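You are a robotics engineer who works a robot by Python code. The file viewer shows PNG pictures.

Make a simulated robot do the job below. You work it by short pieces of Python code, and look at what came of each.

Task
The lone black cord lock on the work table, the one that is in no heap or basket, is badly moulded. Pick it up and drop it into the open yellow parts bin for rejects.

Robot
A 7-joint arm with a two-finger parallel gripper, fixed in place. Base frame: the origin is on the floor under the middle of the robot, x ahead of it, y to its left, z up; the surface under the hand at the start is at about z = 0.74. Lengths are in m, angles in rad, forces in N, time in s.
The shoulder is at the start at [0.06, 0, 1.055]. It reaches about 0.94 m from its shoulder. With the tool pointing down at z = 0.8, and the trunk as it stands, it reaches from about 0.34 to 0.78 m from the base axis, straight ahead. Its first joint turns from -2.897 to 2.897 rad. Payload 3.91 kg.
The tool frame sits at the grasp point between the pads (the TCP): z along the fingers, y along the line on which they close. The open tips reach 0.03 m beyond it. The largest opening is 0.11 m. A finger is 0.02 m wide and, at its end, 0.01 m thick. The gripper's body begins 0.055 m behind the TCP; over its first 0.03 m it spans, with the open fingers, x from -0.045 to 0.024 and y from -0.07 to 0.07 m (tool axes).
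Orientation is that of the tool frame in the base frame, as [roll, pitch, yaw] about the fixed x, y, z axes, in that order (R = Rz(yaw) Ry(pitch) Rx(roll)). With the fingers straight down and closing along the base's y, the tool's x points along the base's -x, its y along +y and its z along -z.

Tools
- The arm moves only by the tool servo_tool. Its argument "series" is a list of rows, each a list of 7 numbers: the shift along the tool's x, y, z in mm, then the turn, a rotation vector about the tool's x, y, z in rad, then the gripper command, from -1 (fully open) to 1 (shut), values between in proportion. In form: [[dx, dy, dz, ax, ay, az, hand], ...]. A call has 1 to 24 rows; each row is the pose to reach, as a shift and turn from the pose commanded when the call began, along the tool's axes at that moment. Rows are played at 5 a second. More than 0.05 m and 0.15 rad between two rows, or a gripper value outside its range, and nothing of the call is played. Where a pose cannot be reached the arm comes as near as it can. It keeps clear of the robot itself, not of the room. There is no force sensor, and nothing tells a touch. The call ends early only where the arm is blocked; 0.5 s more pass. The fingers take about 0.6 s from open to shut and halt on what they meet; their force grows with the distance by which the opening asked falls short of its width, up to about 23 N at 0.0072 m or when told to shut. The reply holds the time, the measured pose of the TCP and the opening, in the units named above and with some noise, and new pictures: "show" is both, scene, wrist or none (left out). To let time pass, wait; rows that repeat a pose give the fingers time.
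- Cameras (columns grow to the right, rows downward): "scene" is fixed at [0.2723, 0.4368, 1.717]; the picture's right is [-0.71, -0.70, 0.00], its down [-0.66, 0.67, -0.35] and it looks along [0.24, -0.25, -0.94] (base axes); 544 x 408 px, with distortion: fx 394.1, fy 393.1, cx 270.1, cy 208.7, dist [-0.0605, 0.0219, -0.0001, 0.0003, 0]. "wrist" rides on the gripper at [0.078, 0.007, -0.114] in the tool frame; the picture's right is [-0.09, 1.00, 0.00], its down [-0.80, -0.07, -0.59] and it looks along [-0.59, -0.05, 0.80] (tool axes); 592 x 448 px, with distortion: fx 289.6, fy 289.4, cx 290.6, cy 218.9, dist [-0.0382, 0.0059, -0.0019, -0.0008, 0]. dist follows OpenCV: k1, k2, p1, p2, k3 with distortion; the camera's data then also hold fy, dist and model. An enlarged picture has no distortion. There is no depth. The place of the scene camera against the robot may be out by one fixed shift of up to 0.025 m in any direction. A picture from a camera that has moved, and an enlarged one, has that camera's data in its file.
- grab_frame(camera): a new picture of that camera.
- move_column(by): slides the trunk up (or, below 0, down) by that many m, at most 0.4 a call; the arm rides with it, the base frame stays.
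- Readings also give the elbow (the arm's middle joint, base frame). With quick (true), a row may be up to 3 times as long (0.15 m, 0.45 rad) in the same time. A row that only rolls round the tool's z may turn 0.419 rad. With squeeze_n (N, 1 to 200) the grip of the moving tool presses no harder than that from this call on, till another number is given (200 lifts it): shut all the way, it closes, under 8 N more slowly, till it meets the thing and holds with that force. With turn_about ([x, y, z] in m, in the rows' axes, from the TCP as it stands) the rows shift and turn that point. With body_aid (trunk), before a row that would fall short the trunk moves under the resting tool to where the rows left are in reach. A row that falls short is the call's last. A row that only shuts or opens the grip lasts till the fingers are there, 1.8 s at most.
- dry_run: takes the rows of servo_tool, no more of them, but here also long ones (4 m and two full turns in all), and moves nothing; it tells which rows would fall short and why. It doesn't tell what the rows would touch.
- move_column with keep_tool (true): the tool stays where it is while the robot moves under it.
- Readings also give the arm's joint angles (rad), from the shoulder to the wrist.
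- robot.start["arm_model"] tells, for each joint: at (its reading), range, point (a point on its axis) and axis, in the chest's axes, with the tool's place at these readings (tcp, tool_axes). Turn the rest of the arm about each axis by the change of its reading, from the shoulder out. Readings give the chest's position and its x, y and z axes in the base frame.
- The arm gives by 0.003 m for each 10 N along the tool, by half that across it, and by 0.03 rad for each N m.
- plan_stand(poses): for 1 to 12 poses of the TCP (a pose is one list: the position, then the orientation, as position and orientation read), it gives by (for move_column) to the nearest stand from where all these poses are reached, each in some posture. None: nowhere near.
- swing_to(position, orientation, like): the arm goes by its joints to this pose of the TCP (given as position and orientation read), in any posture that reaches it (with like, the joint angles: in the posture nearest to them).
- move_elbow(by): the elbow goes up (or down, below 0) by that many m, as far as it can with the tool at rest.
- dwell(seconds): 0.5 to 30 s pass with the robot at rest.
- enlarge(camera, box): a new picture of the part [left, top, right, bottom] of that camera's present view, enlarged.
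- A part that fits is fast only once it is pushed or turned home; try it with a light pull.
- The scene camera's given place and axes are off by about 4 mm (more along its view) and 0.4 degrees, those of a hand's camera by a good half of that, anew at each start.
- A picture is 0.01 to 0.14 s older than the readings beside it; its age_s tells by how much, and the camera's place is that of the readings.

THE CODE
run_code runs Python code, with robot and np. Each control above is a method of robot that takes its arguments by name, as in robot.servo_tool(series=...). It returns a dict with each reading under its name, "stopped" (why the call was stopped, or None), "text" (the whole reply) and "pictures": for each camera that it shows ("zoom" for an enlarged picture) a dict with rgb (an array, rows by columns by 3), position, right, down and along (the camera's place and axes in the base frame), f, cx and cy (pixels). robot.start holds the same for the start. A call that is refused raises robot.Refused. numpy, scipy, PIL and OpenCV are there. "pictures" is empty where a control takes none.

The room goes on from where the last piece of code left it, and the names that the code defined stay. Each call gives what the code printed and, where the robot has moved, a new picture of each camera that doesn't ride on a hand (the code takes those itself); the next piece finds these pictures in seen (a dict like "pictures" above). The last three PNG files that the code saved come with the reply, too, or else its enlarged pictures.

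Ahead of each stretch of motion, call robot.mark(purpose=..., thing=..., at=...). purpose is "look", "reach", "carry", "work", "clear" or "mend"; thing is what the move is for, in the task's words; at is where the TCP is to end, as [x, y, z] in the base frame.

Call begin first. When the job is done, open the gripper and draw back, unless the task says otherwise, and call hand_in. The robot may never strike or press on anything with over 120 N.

Request:
begin()

```text
The code runs in /workdir/runs/start0.
time: 0.0
position: [0.5288, 0.0441, 1.051]
orientation: [3.142, 0.001, -3.141]
opening: 0.1098
joint angles: [-0.138, 0.311, -0.058, 1.806, 0.021, 1.026, 0.073]
elbow: [0.2107, 0.0189, 1.4058]
trunk travel left (down, up): [-0.5, 0.11]
chest position: [-0.0002, -0.0014, 1.0546]
chest axes: [[1.0, 0.0004, -0.0001], [-0.0004, 1.0, -0.0001], [0.0001, 0.0001, 1.0]]
at 0 s; pictures: scene
```

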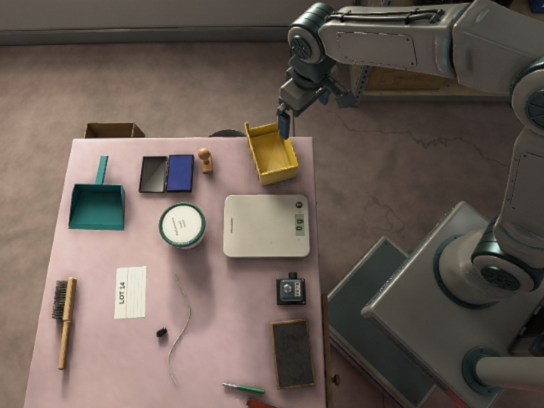

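```python
from PIL import Image
import cv2
print({k:v for k,v in robot.start.items() if k not in('pictures',)})
p=robot.start['pictures']['scene']
print({k:v for k,v in p.items() if k!='rgb'})
def save(p,n,s=1):
    im=Image.fromarray(np.asarray(p['rgb']).astype('uint8'))
    if s!=1: im=im.resize((int(im.width*s),int(im.height*s)),Image.LANCZOS)
    im.save(n)
save(p,'s0.png',2.5)
z=robot.enlarge(camera='scene',box=[125,300,205,360]); zl=z['pictures']['zoom']; save(zl,'z0.png')
print({k:v for k,v in zl.items() if k!='rgb'}, zl['rgb'].shape)
w=robot.grab_frame(camera='wrist'); pw=w['pictures']['wrist']; save(pw,'w0.png',2)
print({k:v for k,v in pw.items() if k!='rgb'})
```

```text
{'stopped': None, 'text': 'time: 0.0\nposition: [0.5288, 0.0441, 1.051]\norientation: [3.142, 0.001, -3.141]\nopening: 0.1098\njoint angles: [-0.138, 0.311, -0.058, 1.806, 0.021, 1.026, 0.073]\nelbow: [0.2107, 0.0189, 1.4058]\ntrunk travel left (down, up): [-0.5, 0.11]\nchest position: [-0.0002, -0.0014, 1.0546]\nchest axes: [[1.0, 0.0004, -0.0001], [-0.0004, 1.0, -0.0001], [0.0001, 0.0001, 1.0]]', 'time': 0.0, 'position': [0.5288, 0.0441, 1.051], 'orientation': [3.142, 0.001, -3.141], 'opening': 0.1098, 'joint angles': [-0.138, 0.311, -0.058, 1.806, 0.021, 1.026, 0.073], 'elbow': [0.2107, 0.0189, 1.4058], 'trunk travel left (down, up)': [-0.5, 0.11], 'chest position': [-0.0002, -0.0014, 1.0546], 'chest axes': [[1.0, 0.0004, -0.0001], [-0.0004, 1.0, -0.0001], [0.0001, 0.0001, 1.0]], 'arm_model': {'at': [-0.13858, 0.30997, -0.05742, 1.80694, 0.02042, 1.02538, 0.07313], 'range': [[-2.86234, 2.86234], [-1.46608, 2.05949], [-2.56563, 2.56563], [0.03491, 2.56563], [-2.86234, 2.86234], [-2.00713, 2.00713], [-3.00197, 3.00197]], 'point': [[0.06, -0.0001, -0.1599], [0.0599, -0.0001, 0.0001], [0.0944,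 0.0047, 0.1086], [0.2106, 0.0187, 0.3505], [0.3256, 0.0279, 0.3247], [0.5285, 0.0429, 0.2012], [0.5285, 0.0429, 0.1312]], 'axis': [[0.0001, 0.0001, -1.0], [-0.1382, 0.9904, 0.0001], [0.302, 0.0421, 0.9524], [-0.0839, 0.9963, -0.0174], [0.8526, 0.0628, -0.5187], [-0.0733, 0.9973, 0.0001], [0.0, 0.0001, -1.0]], 'slides': [False, False, False, False, False, False, False], 'tcp': [0.5285, 0.0429, -0.0038], 'tool_axes': [[-1.0, -0.0003, 0.0], [-0.0003, 1.0, 0.0001], [0.0, 0.0001, -1.0]]}}
{'position': array([0.2723, 0.4368, 1.717 ]), 'right': array([-0.7103, -0.7039,  0.    ]), 'down': array([-0.6601,  0.6661, -0.3474]), 'along': array([ 0.2446, -0.2468, -0.9377]), 'f': 394.1, 'cx': 270.1, 'cy': 208.7, 'fy': 393.1, 'dist': array([-0.0605,  0.0219, -0.0001,  0.0003,  0.    ]), 'model': 'radial', 'age_s': 0.037}
{'position': array([0.2723, 0.4368, 1.717 ]), 'right': array([-0.7103, -0.7039,  0.    ]), 'down': array([-0.6601,  0.6661, -0.3474]), 'along': array([ 0.2446, -0.2468, -0.9377]), 'f': 2596.7, 'cx': 973.4, 'cy': -606.3, 'age_s': 0.037} (410, 544, 3)
{'position': array([0.4522, 0.0486, 1.1645]), 'right': array([8.800e-02, 9.961e-01, 4.000e-04]), 'down': array([ 0.801 , -0.071 ,  0.5945]), 'along': array([ 0.5923, -0.0519, -0.8041]), 'f': 289.6, 'cx': 290.6, 'cy': 218.9, 'fy': 289.4, 'dist': array([-0.0382,  0.0059, -0.0019, -0.0008,  0.    ]), 'model': 'radial', 'age_s': 0.046}
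at 0 s; pictures: s0.png, z0.png, w0.png
```

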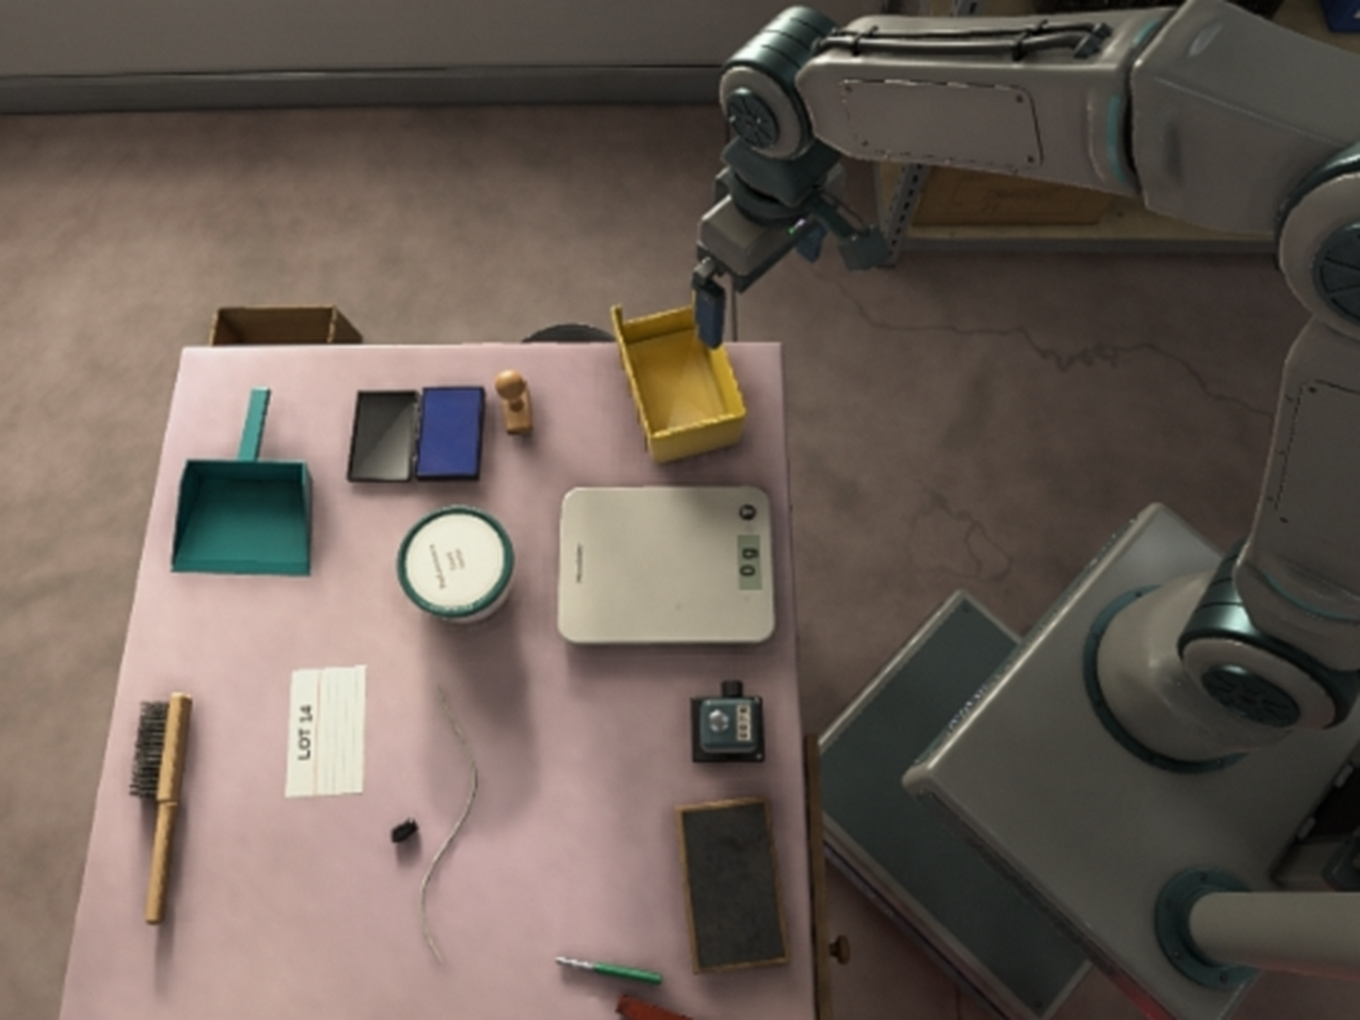

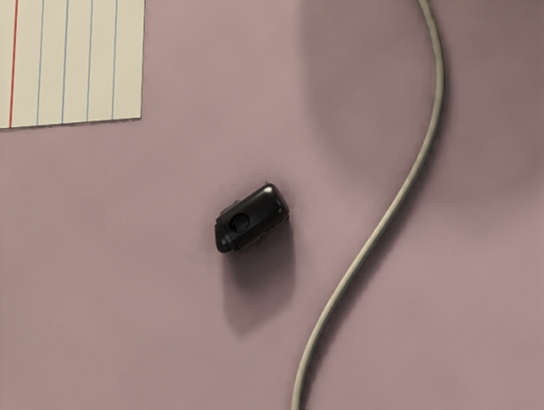

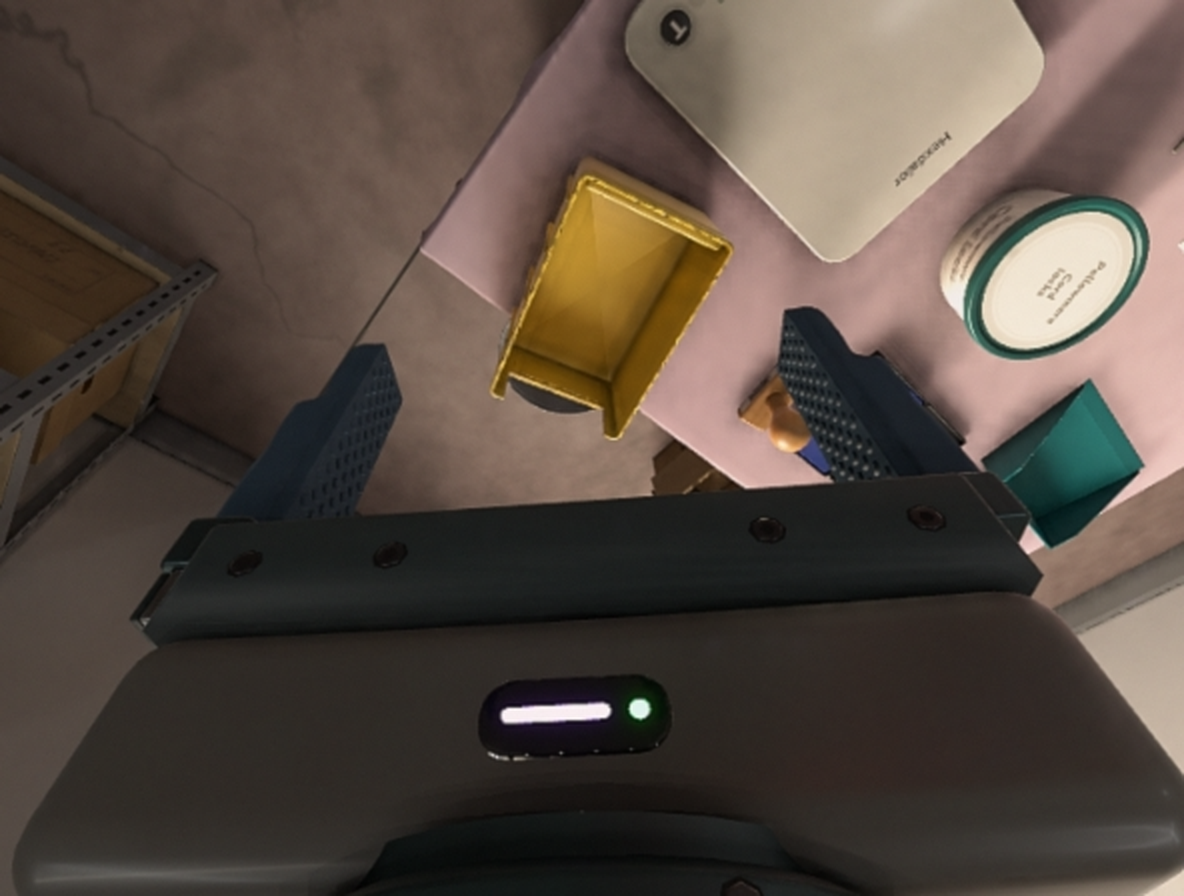

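```python
from scipy.spatial.transform import Rotation as Rot
def ray(p,u,v):
    f=p['f']; fy=p.get('fy',f)
    if 'dist' in p and p['dist'] is not None:
        K=np.array([[f,0,p['cx']],[0,fy,p['cy']],[0,0,1]])
        x,y=cv2.undistortPoints(np.array([[[u,v]]],float),K,np.array(p['dist'],float))[0,0]
    else: x,y=(u-p['cx'])/f,(v-p['cy'])/fy
    d=np.array(p['along'])+x*np.array(p['right'])+y*np.array(p['down'])
    return np.array(p['position']),d/np.linalg.norm(d)
def onz(p,u,v,z):
    o,d=ray(p,u,v); return o+d*(z-o[2])/d[2]
def tri(*rs):
    A=np.zeros((3,3));b=np.zeros(3)
    for o,d in rs:
        M=np.eye(3)-np.outer(d,d);A+=M;b+=M@o
    x=np.linalg.solve(A,b)
    return x,[float(np.linalg.norm(np.cross(x-o,d))) for o,d in rs]
def proj(p,X):
    f=p['f']; fy=p.get('fy',f)
    r=np.array(X)-p['position']; c=np.array([r@p['right'],r@p['down'],r@p['along']])
    K=np.array([[f,0,p['cx']],[0,fy,p['cy']],[0,0,1]])
    return cv2.projectPoints(c[None],np.zeros(3),np.zeros(3),K,np.array(p.get('dist',np.zeros(5)),float))[0][0,0]
np.set_printoptions(precision=4,suppress=True)
print('lock',onz(zl,253,218,0.745))
print('table corner',tri(ray(p,780/2.5,343/2.5),ray(pw,421/2,250/2)))
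print('scale T',tri(ray(p,747/2.5,512/2.5),ray(pw,676/2,27/2)))
print('lid',tri(ray(p,456/2.5,560/2.5),ray(pw,1058/2,279/2)))
print('stamp',tri(ray(p,510/2.5,384/2.5),ray(pw,789/2,428/2)))
zb=robot.enlarge(camera='scene',box=[225,110,325,195])['pictures']['zoom']; save(zb,'zb.png',2)
zw=robot.enlarge(camera='wrist',box=[220,60,390,230])['pictures']['zoom']; save(zw,'zw.png',2)
zl2=robot.enlarge(camera='scene',box=[145,320,177,344])['pictures']['zoom']; save(zl2,'zl2.png',2)
```

```text
lock [0.4876 0.5851 0.745 ]
table corner (array([ 0.6253, -0.1159,  0.6265]), [0.007396432673482997, 0.007396432673483065])
scale T (array([0.4727, 0.1111, 0.7303]), [0.010872991570277019, 0.010872991570276843])
lid (array([0.6371, 0.3746, 0.7769]), [0.007586353435464607, 0.007586353435464629])
stamp (array([0.7582, 0.2003, 0.7632]), [0.0041292166491024365, 0.004129216649102398])
at 0 s; pictures: zb.png, zw.png, zl2.png
```

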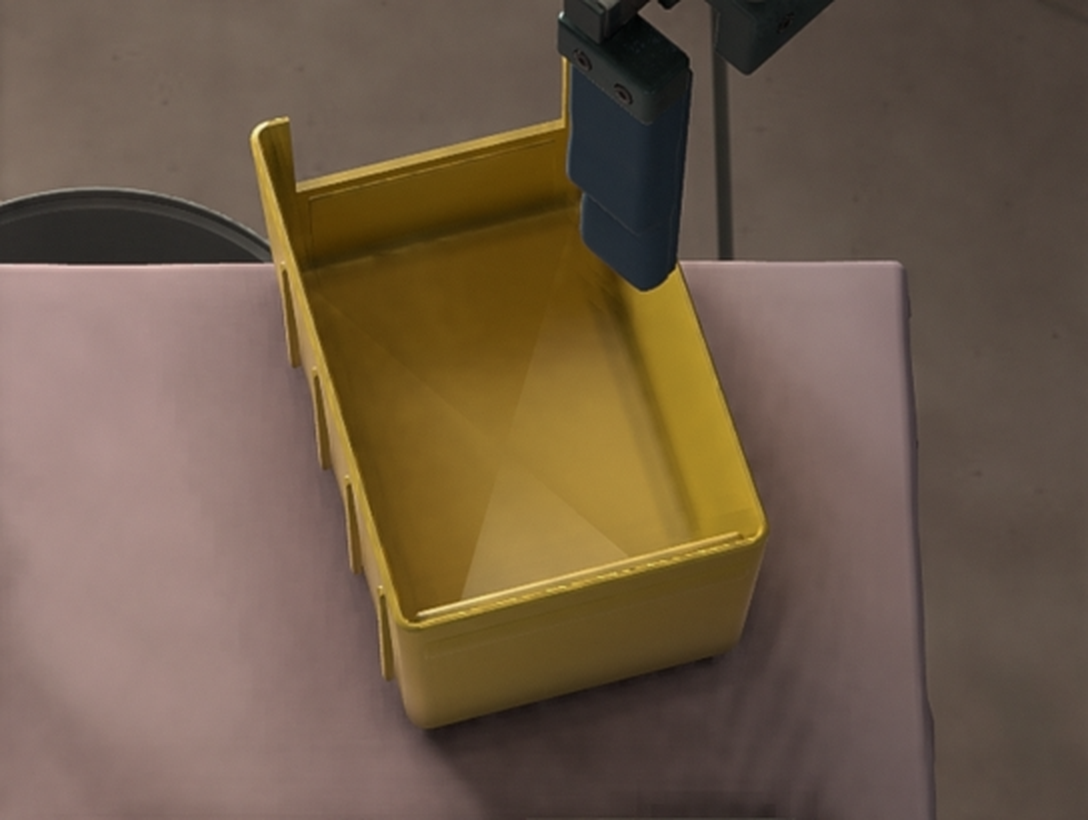

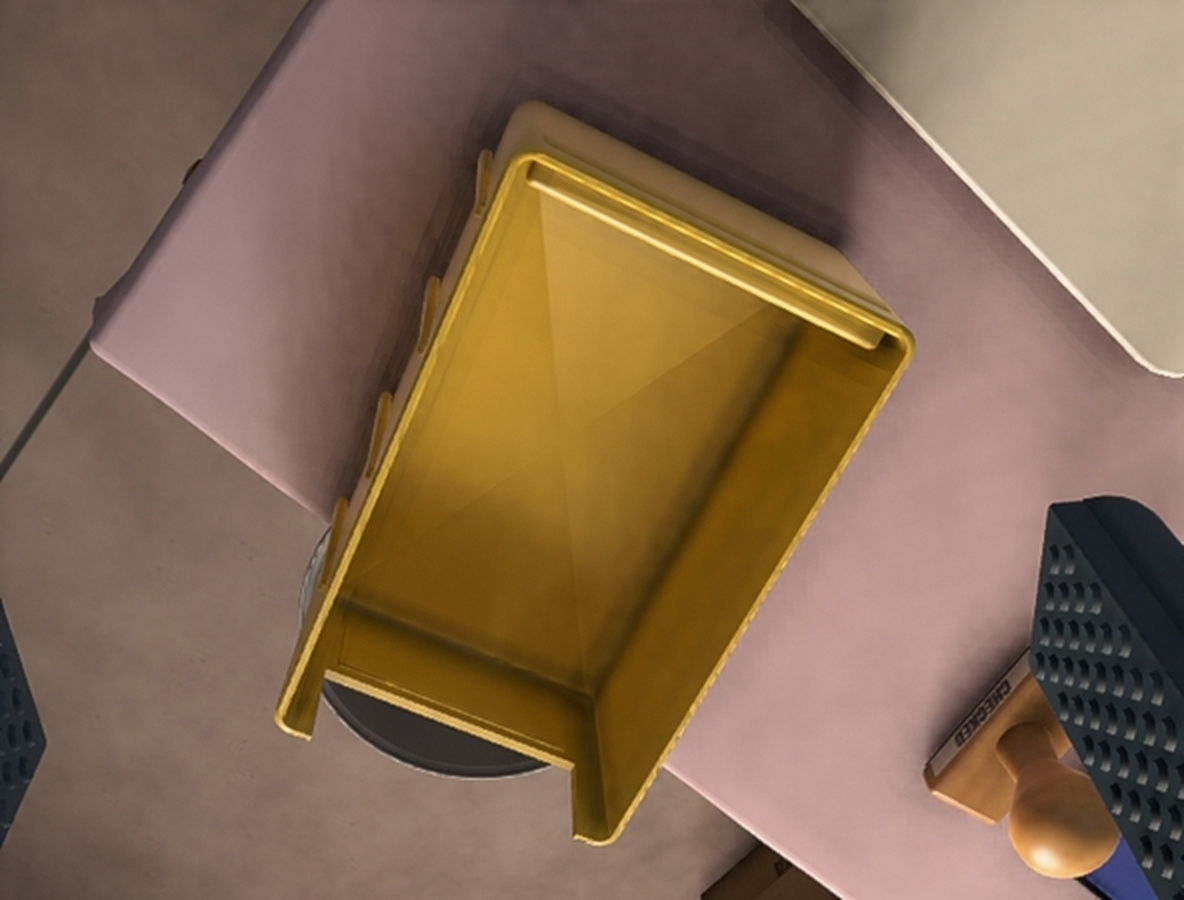

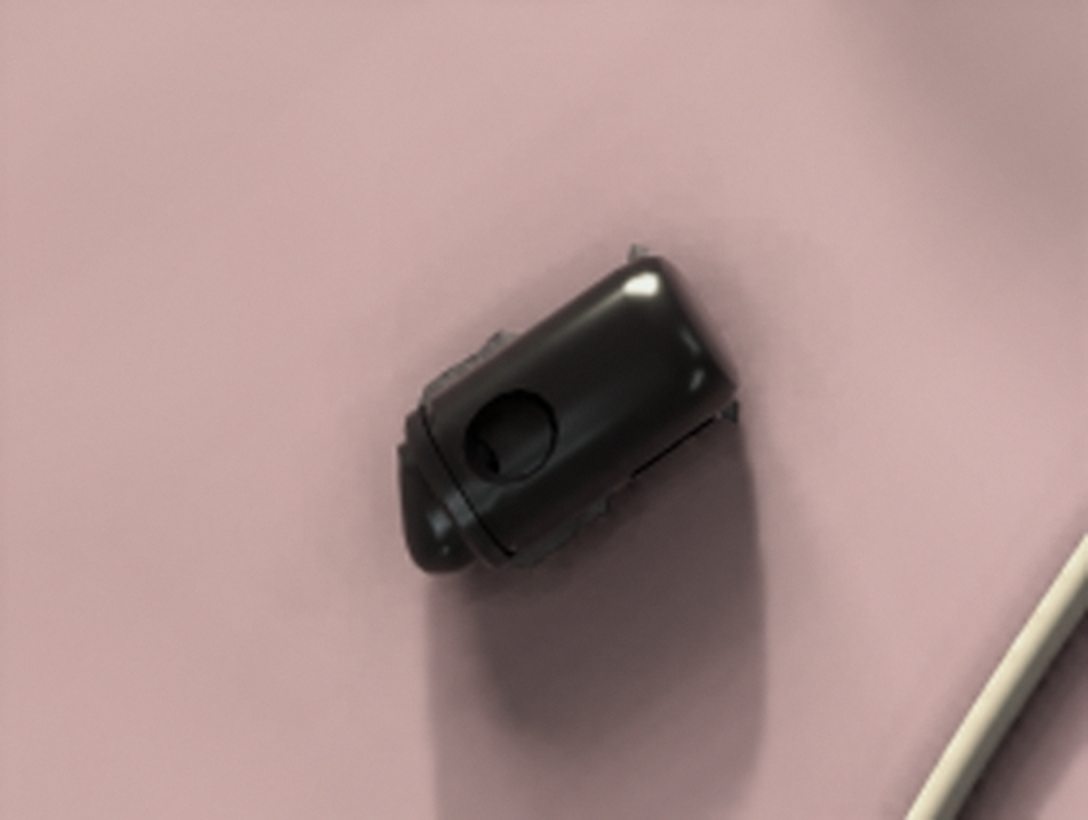

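```python
pairs={'tcorner':((zb,903/2,264/2),(zw,92/2,346/2)),
'binBL':((zb,408/2,628/2),(zw,912/2,335/2)),
'binBR':((zb,765/2,535/2),(zw,522/2,153/2)),
'binFL':((zb,288/2,119/2),(zw,576/2,838/2)),
'lipL':((zb,297/2,186/2),(zw,573/2,768/2)),
'lipR':((zb,564/2,121/2),(zw,326/2,678/2)),
'ctr':((zb,507/2,452/2),(zw,566/2,440/2)),
'T':((p,747/2.5,512/2.5),(pw,676/2,27/2)),
'lid':((p,456/2.5,560/2.5),(pw,1058/2,279/2)),
'stamp':((p,510/2.5,384/2.5),(zw,1066/2,821/2))}
from scipy.optimize import least_squares
def res(s):
    r=[]
    for k,(a,b) in pairs.items():
        o,d=ray(*a); o2,d2=ray(*b); n=np.cross(d,d2); n/=np.linalg.norm(n)
        r.append((o+s-o2)@n)
    o,d=ray(*pairs['tcorner'][0]); X=onz(*pairs['tcorner'][1],0.74)
    r+=list(np.cross(X-o-s,d))
    r+=list(s*0.05)
    return np.array(r)
sol=least_squares(res,np.zeros(3)); s=sol.x; print(s,res(s))
for k,(a,b) in pairs.items():
    o,d=ray(*a); print(k,tri((o+s,d),ray(*b)))
def onzs(p,u,v,z):
    o,d=ray(p,u,v); o=o+s; return o+d*(z-o[2])/d[2]
# finger tip check
print('finger', proj(zb,np.array([0.5288,0.0441+0.06,1.021])-s)*2, proj(zb,np.array([0.5288,0.0441+0.06,1.021]))*2)
for u,v in [(420,555),(700,322),(425,400),(515,565),(650,255),(738,392),(570,420)]:
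    print((u,v),onzs(zl2,u/2,v/2,0.747))
print('cord',[onzs(zl,u,v,0.741) for u,v in [(441,70),(420,165),(370,243),(320,320),(298,400)]])
```

```text
[-0.0121 -0.0251 -0.0054] [-0.0014  0.0008 -0.0006 -0.001  -0.0004 -0.0017 -0.001   0.0007  0.0035
  0.0025 -0.      0.0013 -0.0007 -0.0006 -0.0013 -0.0003]
tcorner (array([ 0.5812, -0.0816,  0.7401]), [0.0007199541111850733, 0.000719954111185036])
binBL (array([0.5725, 0.1291, 0.8183]), [0.0003805870294777331, 0.00038058702947752393])
binBR (array([0.5256, 0.0438, 0.8181]), [0.0002759760543891808, 0.0002759760543892841])
binFL (array([0.7055, 0.044 , 0.82  ]), [0.0004982169847934837, 0.0004982169847936574])
lipL (array([0.704 , 0.0442, 0.7871]), [0.0002223899690669146, 0.00022238996906676976])
lipR (array([ 0.6651, -0.0236,  0.7891]), [0.0008413846883881274, 0.0008413846883883086])
ctr (array([0.6159, 0.049 , 0.7516]), [0.00048803881455560384, 0.0004880388145557578])
T (array([0.4622, 0.1025, 0.7638]), [0.0003385002396440423, 0.0003385002396439698])
lid (array([0.6187, 0.3511, 0.8032]), [0.0017286847475763826, 0.0017286847475764921])
stamp (array([0.7244, 0.1861, 0.8059]), [0.0012615884635570089, 0.0012615884635566769])
finger [619.6558 270.9179] [742.4005 245.7807]
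(420, 555) [0.4742 0.574  0.747 ]
(700, 322) [0.4721 0.5476 0.747 ]
(425, 400) [0.4828 0.5664 0.747 ]
(515, 565) [0.4684 0.5693 0.747 ]
(650, 255) [0.4787 0.5472 0.747 ]
(738, 392) [0.466  0.5489 0.747 ]
(570, 420) [0.4736 0.5594 0.747 ]
cord [array([0.4663, 0.4788, 0.741 ]), array([0.4466, 0.506 , 0.741 ]), array([0.4391, 0.536 , 0.741 ]), array([0.4319, 0.5653, 0.741 ]), array([0.4173, 0.5877, 0.741 ])]
at 0 s; pictures: none, as the robot has not moved
```

```python
def Rdown(yaw):  # yaw about base z from the start orientation
    return Rot.from_euler('z',yaw)*Rot.from_matrix(np.array([[-1,0,0],[0,1,0],[0,0,-1.]]))
def hand(w): return float(np.clip(1-2*w/0.11,-1,1))
cmd={'p':np.array(robot.start['position']),'R':Rot.from_euler('xyz',robot.start['orientation'])}
def rows(way):
    out=[]
    for P,R,h in way:
        d=cmd['R'].inv().apply(np.array(P)-cmd['p'])*1000
        a=(cmd['R'].inv()*R).as_rotvec()
        out.append([*map(float,d),*map(float,a),float(h)])
    return out
def steps(r):
    a=np.vstack([np.zeros(7),r]); d=np.diff(a,axis=0)
    return np.linalg.norm(d[:,:3],axis=1).max(),np.linalg.norm(d[:,3:6],axis=1).max()
def go(way,**k):
    r=robot.servo_tool(series=rows(way),**k)
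    cmd['p']=np.array(way[-1][0]); cmd['R']=way[-1][1]
    print(r['text']); print('stopped',r['stopped']); return r
def bez(pts,t):
    pts=[np.array(q,float) for q in pts]
    while len(pts)>1: pts=[a*(1-t)+b*t for a,b in zip(pts[:-1],pts[1:])]
    return pts[0]
def path(pts,n):
    ts=np.linspace(0,1,400); P=np.array([bez(pts,t) for t in ts])
    L=np.r_[0,np.cumsum(np.linalg.norm(np.diff(P,axis=0),axis=1))]; L/=L[-1]
    out=[]
    for i in range(1,n+1):
        u=i/n; e=0.35*u+0.65*(3*u*u-2*u**3)
        out.append((np.array([np.interp(e,L,P[:,k]) for k in range(3)]),e))
    return out
yaw=np.radians(85)
H=np.array([0.4735,0.559,0.84])
way=[(P,Rdown(yaw*e),hand(0.11+(0.04-0.11)*min(1,e*1.2))) for P,e in path([cmd['p'],[0.52,0.25,1.03],[0.4735,0.559,0.98],H],18)]
print(steps(rows(way)))
print(robot.dry_run(series=rows(way+[(np.array([0.4735,0.559,0.771]),Rdown(yaw),hand(0.04))]))['text'])
```

```text
(np.float64(43.55053983933458), np.float64(0.10887359661375283))
every row is in reach
at 0 s; pictures: scene
```

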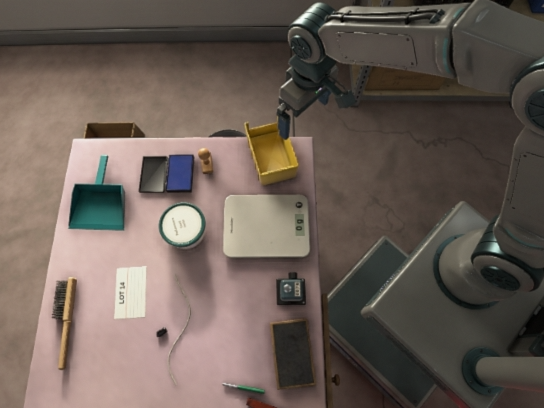

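```python
robot.mark(purpose='reach',thing='lone black cord lock',at=[0.4735,0.559,0.772])
r=go(way,show='wrist')
pw1=r['pictures']['wrist']; save(pw1,'w1.png',2)
print(proj(pw1,[0.4735,0.559,0.747]))
```

```text
time: 4.2
position: [0.4738, 0.5572, 0.8394]
orientation: [3.141, -0.003, -1.659]
opening: 0.0398
joint angles: [-0.81, 1.192, 0.312, 0.859, -0.323, 1.133, -0.41]
elbow: [0.3018, 0.2742, 1.1583]
joints allow a turn about the tool's z of: [3.84, -2.793]
trunk travel left (down, up): [-0.5, 0.11]
chest position: [-0.0003, -0.0012, 1.0546]
chest axes: [[1.0, 0.0, 0.0], [0.0, 1.0, -0.0002], [0.0, 0.0002, 1.0]]
stopped None
[290.4802 139.2776]
at 4 s; pictures: scene, w1.png
```

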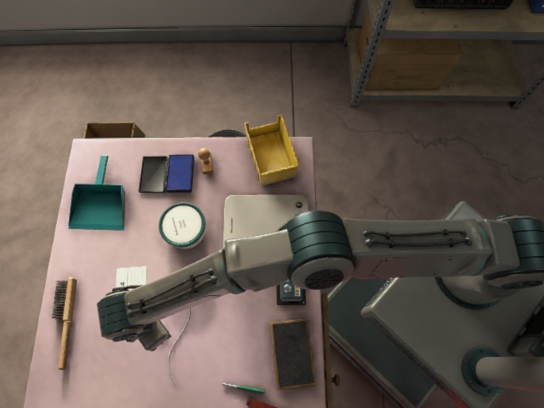

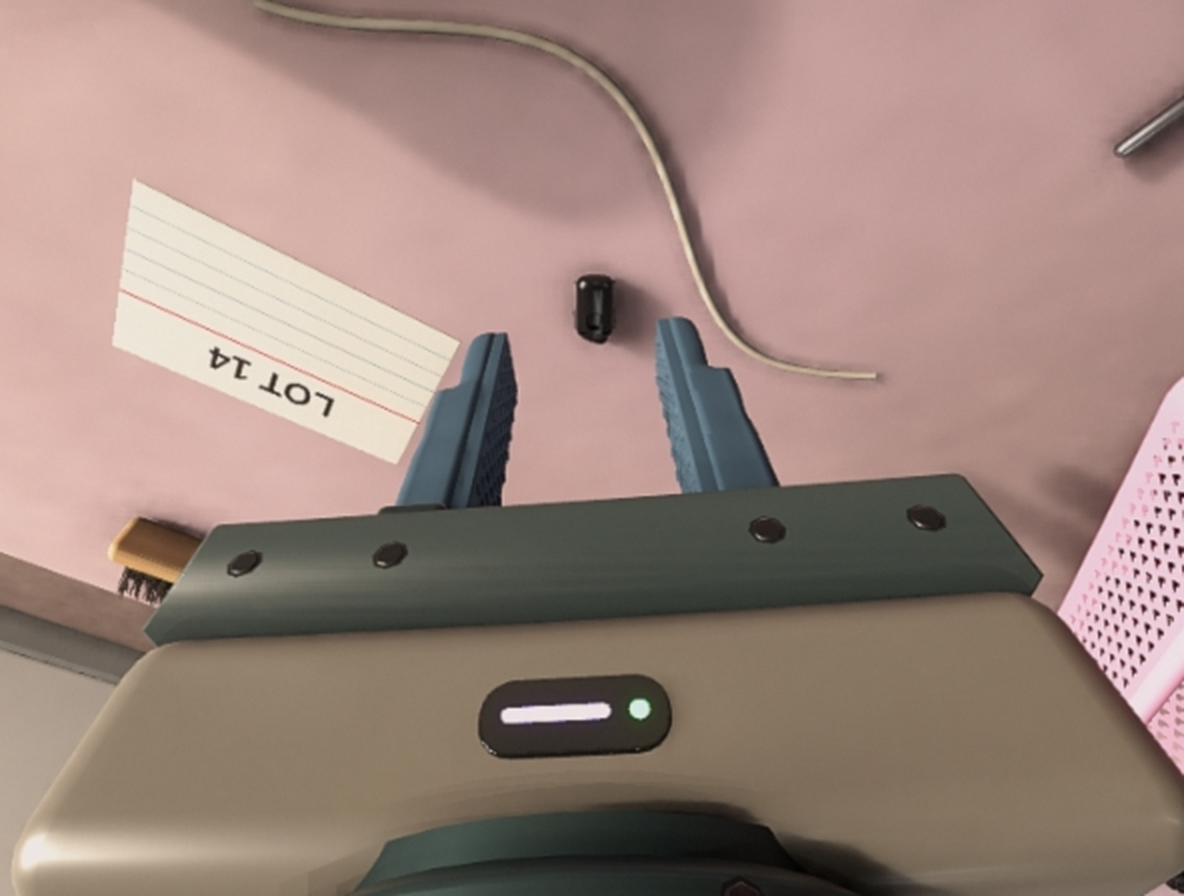

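```python
zw1=robot.enlarge(camera='wrist',box=[247,115,347,190])['pictures']['zoom']; save(zw1,'zw1.png',2)
print({k:v for k,v in pw1.items() if k!='rgb'})
pairs2={'card_a':((zl,142,117),(pw1,459/2,342/2)),
'card_b':((p,366/2.5,665/2.5),(pw1,134/2,179/2)),
'card_c':((p,292/2.5,670/2.5),(pw1,113/2,346/2)),
'card_d':((p,286/2.5,797/2.5),(pw1,396/2,463/2)),
'cord_end':((p,441/2.5,963/2.5),(pw1,877/2,376/2)),
'pen':((p,557/2.5,961/2.5),(pw1,1118/2,152/2)),
'hole':((zl2,511/2,433/2),(pw1,595/2,321/2))}
for k,(a,b) in pairs2.items():
    o,d=ray(*a); print(k,tri((o+s,d),ray(*b)), onz(*b,0.74), onzs(*a,0.74))
```

```text
{'position': array([0.4597, 0.4815, 0.9549]), 'right': array([-0.9845,  0.1754,  0.0004]), 'down': array([0.1418, 0.7951, 0.5898]), 'along': array([ 0.1032,  0.5806, -0.8076]), 'f': 289.6, 'cx': 290.6, 'cy': 218.9, 'fy': 289.4, 'dist': array([-0.0382,  0.0059, -0.0019, -0.0008,  0.    ]), 'model': 'radial', 'age_s': 0.024}
card_a (array([0.5162, 0.559 , 0.7843]), [0.0022111874516135416, 0.0022111874516134856]) [0.528  0.5792 0.74  ] [0.5308 0.5659 0.74  ]
card_b (array([0.6301, 0.4914, 0.7297]), [0.0065316836590681385, 0.0065316836590680934]) [0.6227 0.4972 0.74  ] [0.626  0.4841 0.74  ]
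card_c (array([0.6709, 0.5467, 0.7442]), [0.007100112804636709, 0.0071001128046367205]) [0.6724 0.5548 0.74  ] [0.6752 0.5407 0.74  ]
card_d (array([0.5693, 0.6189, 0.7614]), [0.004304439497749024, 0.004304439497749075]) [0.5766 0.6352 0.74  ] [0.5805 0.6221 0.74  ]
cord_end (array([0.3625, 0.6118, 0.757 ]), [0.0031705708198385596, 0.003170570819838619]) [0.3559 0.6261 0.74  ] [0.3623 0.6127 0.74  ]
pen (array([0.2895, 0.54  , 0.7499]), [0.005087131678036978, 0.005087131678036963]) [0.2818 0.5482 0.74  ] [0.2888 0.5362 0.74  ]
hole (array([0.468 , 0.5574, 0.7877]), [0.0010788005858249862, 0.001078800585824767]) [0.4715 0.5799 0.74  ] [0.4777 0.5644 0.74  ]
at 4 s; pictures: zw1.png
```

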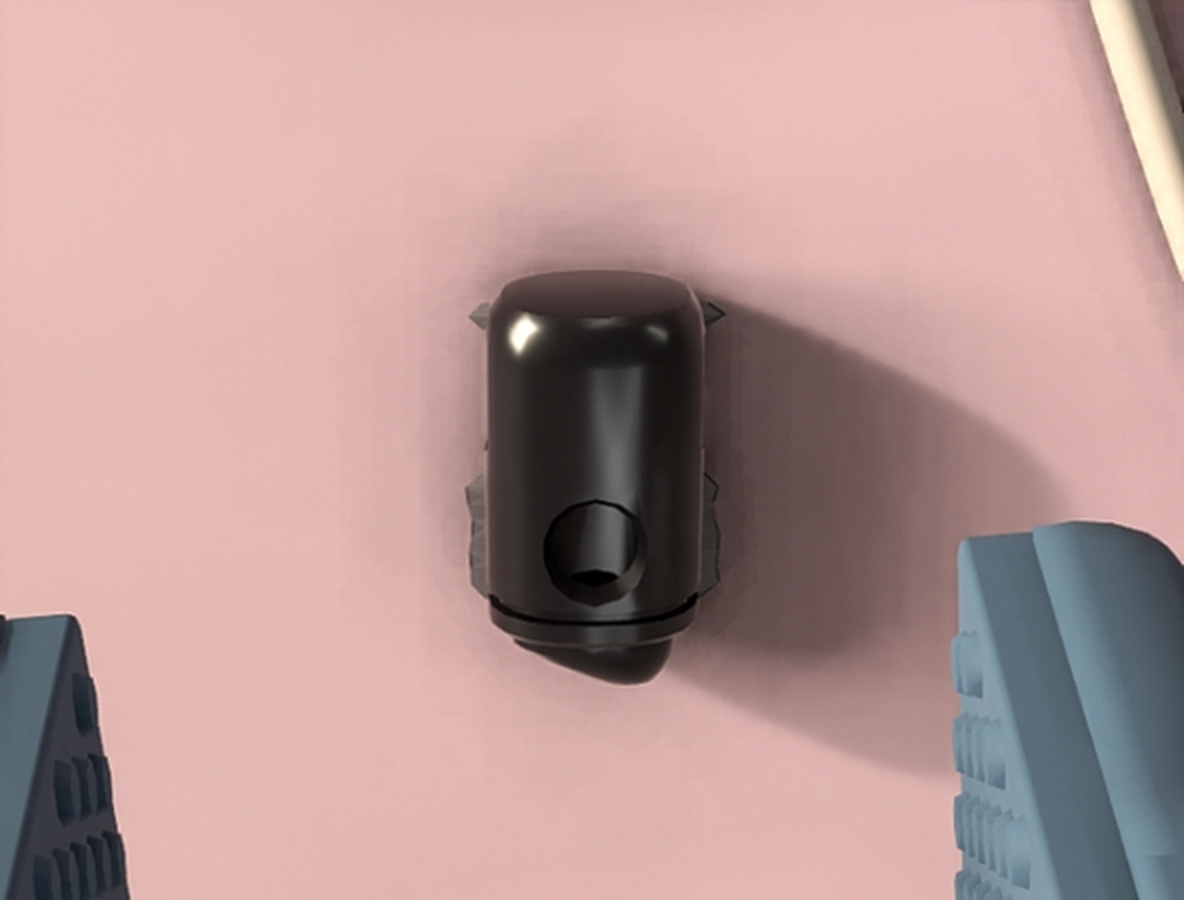

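```python
def rr(a,x,who):
    o,d=ray(*a)
    if who=='s': return o+x[0:3],Rot.from_rotvec(x[3:6]).apply(d)
    Rt=Rdown(0) if who=='w0' else Rdown(yaw)
    return o+Rt.apply(x[6:9]),Rot.from_rotvec(Rt.apply(x[9:12])).apply(d)
hz={'tcorner':0,'card_a':0.0003,'card_b':0.0003,'card_c':0.0003,'card_d':0.0003,'cord_end':0.0015}
def res2(x):
    r=[]
    for who,ps in (('w0',pairs),('w1',pairs2)):
        for k,(a,b) in ps.items():
            o,d=rr(a,x,'s');o2,d2=rr(b,x,who)
            sg=0.003 if k in('lid','stamp','pen') else 0.001
            if k in hz:
                z=x[12]+hz[k]
                r+=list(((o+d*(z-o[2])/d[2])-(o2+d2*(z-o2[2])/d2[2]))[:2]/sg)
            else:
                n=np.cross(d,d2);n/=np.linalg.norm(n); r.append((o-o2)@n/sg)
    r+=list(x[0:3]/0.014)+list(x[3:6]/0.005)+list(x[6:9]/0.0015)+list(x[9:12]/0.003)+[(x[12]-0.74)/0.01]
    return np.array(r)
x0=np.zeros(13);x0[12]=0.74
so=least_squares(res2,x0,x_scale=0.001); x=so.x; print(x,np.sqrt(np.diag(np.linalg.inv(so.jac.T@so.jac)))); print(res2(x).round(1))
def onw(a,z):
    o,d=rr(a,x,'w1'); return o+d*(z-o[2])/d[2]
zc=x[12]+0.0065
for nm,(u,v) in dict(flashL=(469,316),flashR=(725,314),L1=(488,330),R1=(705,330),L2=(490,600),R2=(700,598),tip=(630,682)).items():
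    print(nm,onw((zw1,u/2,v/2),zc),onz(zw1,u/2,v/2,0.7465))
# finger tips as a check of the wrist camera
Rm=Rot.from_euler('xyz',r['orientation']); Pm=np.array(r['position'])
for sx in (-1,1):
  for sy in (-1,1): print(sx,sy,proj(zw1,Pm+Rm.apply([sx*0.008,sy*0.0199,0.03]))*2)
for k in ('binBL','binBR','binFL','lipL','lipR','ctr'):
    a,b=pairs[k]; print(k,tri(rr(a,x,'s'),rr(b,x,'w0')))
```

```text
[-0.0188 -0.0108  0.0123 -0.0045  0.0014  0.0039  0.0002  0.0002  0.0001
 -0.0005  0.0007  0.0015  0.7367] [0.0041 0.0049 0.0044 0.0043 0.0042 0.0028 0.0013 0.0013 0.0015 0.0024
 0.0026 0.0026 0.0021]
[-0.3  0.2  0.8 -0.3 -0.3  0.3 -0.4 -0.4  0.   0.7  0.8 -1.1 -0.2  0.6
 -0.   0.  -0.4 -0.   0.6  0.4 -0.3  0.   0.3 -1.3 -0.8  0.9 -0.9  0.3
  0.8  0.1  0.1  0.  -0.2  0.2  0.5 -0.3]
flashL [0.4766 0.5608 0.7432] [0.4766 0.56   0.7465]
flashR [0.4604 0.5636 0.7432] [0.4606 0.5627 0.7465]
L1 [0.4756 0.5619 0.7432] [0.4756 0.5611 0.7465]
R1 [0.4619 0.5644 0.7432] [0.462  0.5635 0.7465]
L2 [0.4789 0.5806 0.7432] [0.4788 0.5794 0.7465]
R2 [0.4649 0.5829 0.7432] [0.465  0.5817 0.7465]
tip [0.4705 0.5883 0.7432] [0.4705 0.587  0.7465]
-1 -1 [114.76   914.7483]
-1 1 [922.3523 852.9443]
1 -1 [ 60.8389 620.2817]
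1 1 [916.234  550.8759]
binBL (array([0.5755, 0.1315, 0.8086]), [0.00040474083067907593, 0.00040474083067910304])
binBR (array([0.5268, 0.044 , 0.8105]), [0.00014747110992703312, 0.00014747110992714178])
binFL (array([0.7137, 0.0437, 0.8085]), [0.0001332875017669774, 0.00013328750176677808])
lipL (array([0.7118, 0.0439, 0.775 ]), [0.00016927525937975604, 0.00016927525937960645])
lipR (array([ 0.6715, -0.0261,  0.7777]), [0.00019173287854874332, 0.00019173287854840065])
ctr (array([0.6199, 0.0491, 0.741 ]), [0.0001907581037965124, 0.0001907581037964324])
at 4 s; pictures: none, as the robot has not moved
```

```python
G=np.array([0.4712,0.5742,0.7722]); yg=np.radians(80.5)
robot.mark(purpose='reach',thing='lone black cord lock',at=G.tolist())
way=[(P,Rdown(yaw+(yg-yaw)*min(1,e*1.5)),hand(0.04)) for P,e in path([cmd['p'],[G[0],G[1],0.82],[G[0],G[1],0.80],G],6)]
r=go(way,show='wrist')
pw2=r['pictures']['wrist']; save(pw2,'w2.png',2)
zw2=robot.enlarge(camera='wrist',box=[215,125,375,245])['pictures']['zoom']; save(zw2,'zw2.png',2)
```

```text
time: 5.8
position: [0.4708, 0.5748, 0.7713]
orientation: [-3.14, -0.003, -1.736]
opening: 0.0398
joint angles: [-0.855, 1.351, 0.286, 0.716, -0.316, 1.107, -0.339]
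elbow: [0.2972, 0.2921, 1.1039]
joints allow a turn about the tool's z of: [3.665, -2.793]
trunk travel left (down, up): [-0.5, 0.11]
chest position: [-0.0002, -0.0012, 1.0546]
chest axes: [[1.0, 0.0, -0.0001], [0.0, 1.0, -0.0003], [0.0001, 0.0003, 1.0]]
stopped None
at 6 s; pictures: scene, w2.png, zw2.png
```

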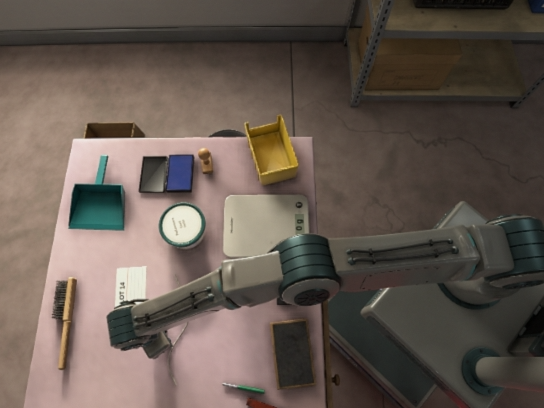

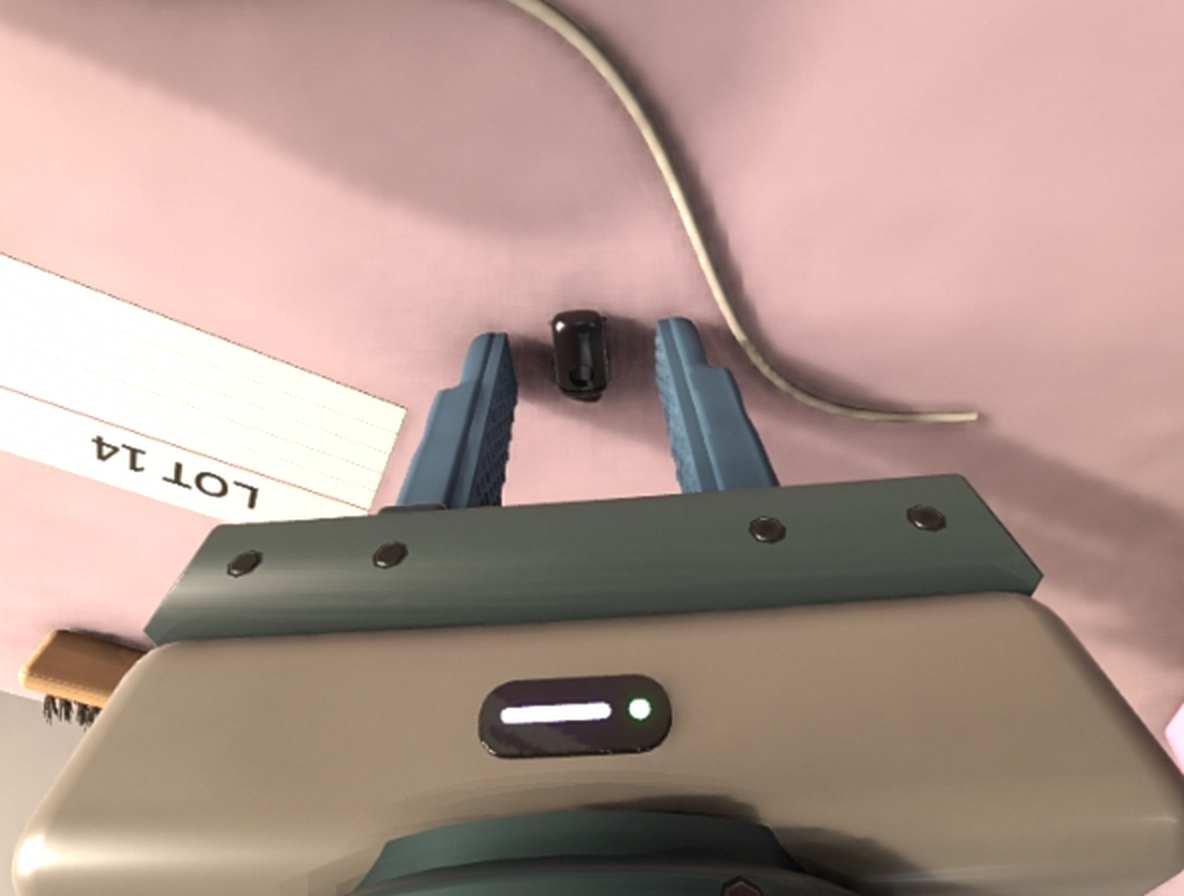

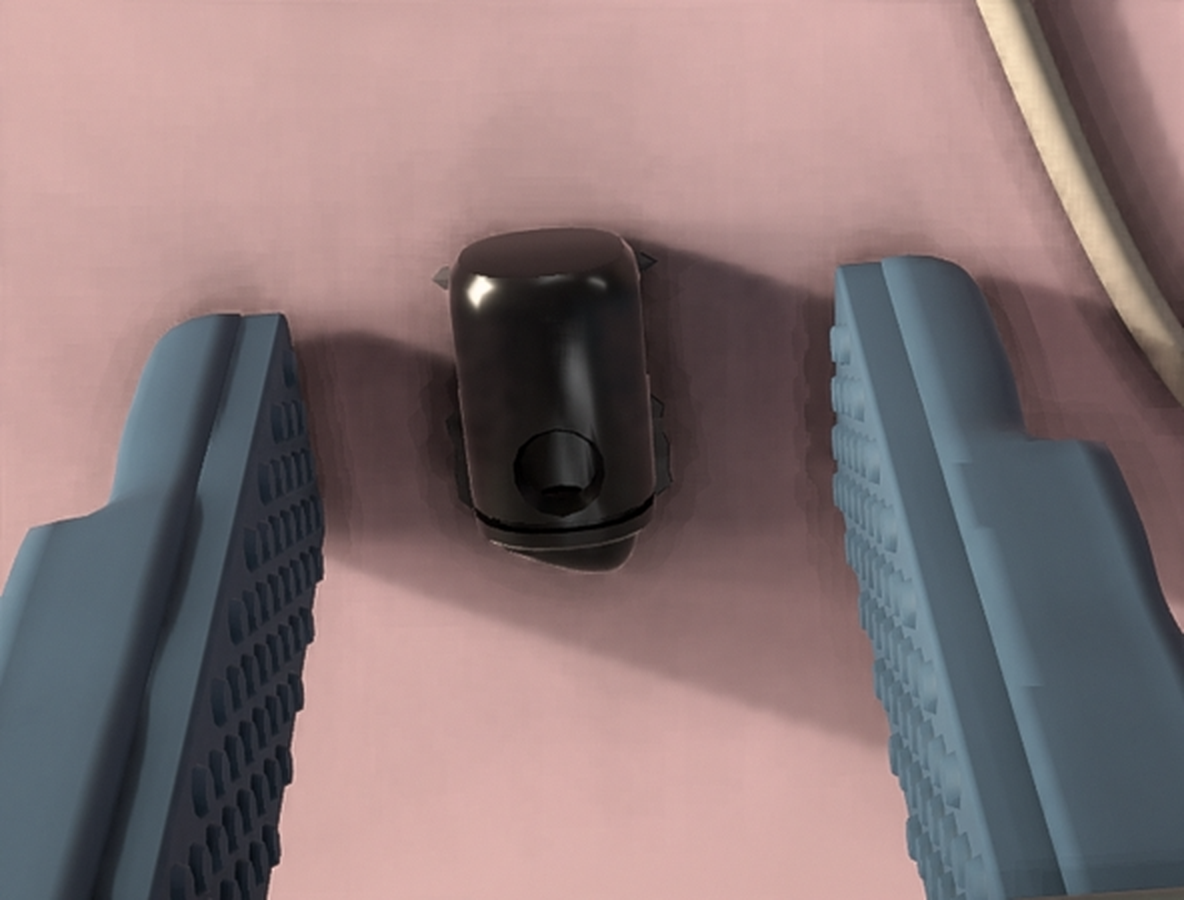

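```python
print(tri(ray(zw1,469/2,316/2),ray(zw2,432/2,279/2)))
print(tri(ray(zw1,725/2,314/2),ray(zw2,656/2,261/2)))
print('hole top',tri(ray(zw1,596/2,552/2),ray(zw2,559/2,472/2)))
print('card',tri(ray(pw1,459/2,342/2),ray(pw2,406/2,408/2)),tri(ray(pw1,396/2,463/2),ray(pw2,406/2,408/2))[1])
print('cord',tri(ray(pw1,877/2,376/2),ray(pw2,976/2,416/2)))
```

```text
(array([0.4773, 0.5631, 0.7378]), [0.00014820363204860615, 0.00014820363204870387])
(array([0.4608, 0.5664, 0.7366]), [0.00011158268226046513, 0.00011158268226053289])
hole top (array([0.4716, 0.5789, 0.7427]), [0.0001281064096016888, 0.00012810640960161774])
card (array([0.5312, 0.5834, 0.7302]), [0.00028248086320464816, 0.0002824808632047156]) [0.019057458118657514, 0.01905745811865757]
cord (array([0.3525, 0.6312, 0.7326]), [0.000208544624587198, 0.0002085446245871567])
at 6 s; pictures: none, as the robot has not moved
```

```python
za=robot.enlarge(camera='wrist',box=[228,150,308,210])['pictures']['zoom']; 
zc_=robot.enlarge(camera='wrist',box=[300,140,380,200])['pictures']['zoom']
def stretch(p,n):
    a=np.asarray(p['rgb']).astype(float); a=np.clip((a-30)/(200-30),0,1)**0.8*255
    Image.fromarray(a.astype('uint8')).resize((a.shape[1]*2,a.shape[0]*2),Image.LANCZOS).save(n)
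stretch(za,'za.png'); stretch(zc_,'zc.png')
def ortho(p,z,x0=0.33,x1=0.62,y0=0.46,y1=0.66,res=0.00025):
    xs=np.arange(x0,x1,res); ys=np.arange(y0,y1,res); X,Y=np.meshgrid(xs,ys)
    rel=np.stack([X,Y,np.full_like(X,z)],-1)-p['position']
    c=np.stack([rel@p['right'],rel@p['down'],rel@p['along']],-1); a=c[...,0]/c[...,2]; b=c[...,1]/c[...,2]
    k=p.get('dist',np.zeros(5)); r2=a*a+b*b; g=1+k[0]*r2+k[1]*r2*r2
    u=(a*g+2*k[2]*a*b+k[3]*(r2+2*a*a))*p['f']+p['cx']; v=(b*g+k[2]*(r2+2*b*b)+2*k[3]*a*b)*p.get('fy',p['f'])+p['cy']
    return cv2.remap(np.asarray(p['rgb']).astype('uint8'),u.astype('f4'),v.astype('f4'),cv2.INTER_CUBIC)
ims=[]
for z in (0.731,0.738):
    A=cv2.cvtColor(ortho(pw1,z),cv2.COLOR_RGB2GRAY);B=cv2.cvtColor(ortho(pw2,z),cv2.COLOR_RGB2GRAY)
    ims.append(np.dstack([A,B,B]))
Image.fromarray(np.vstack(ims)).save('ov.png')
for i in range(4):
    q=robot.grab_frame(camera='wrist'); print(q['pictures']['wrist']['position'],q['pictures']['wrist']['along'],q.get('position'))
print(pw2['position'],pw2['along'],zw2['position'],zw1['position'],pw1['position'])
```

```text
[0.4504 0.4985 0.8861] [ 0.1511  0.5713 -0.8068] None
[0.4504 0.4985 0.8861] [ 0.1511  0.5713 -0.8068] None
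[0.4504 0.4985 0.8861] [ 0.1511  0.5713 -0.8068] None
[0.4504 0.4985 0.8861] [ 0.1511  0.5713 -0.8068] None
[0.4504 0.4985 0.8861] [ 0.1511  0.5713 -0.8068] [0.4504 0.4985 0.8861] [0.4597 0.4815 0.9549] [0.4597 0.4815 0.9549]
at 6 s; pictures: za.png, zc.png, ov.png
```

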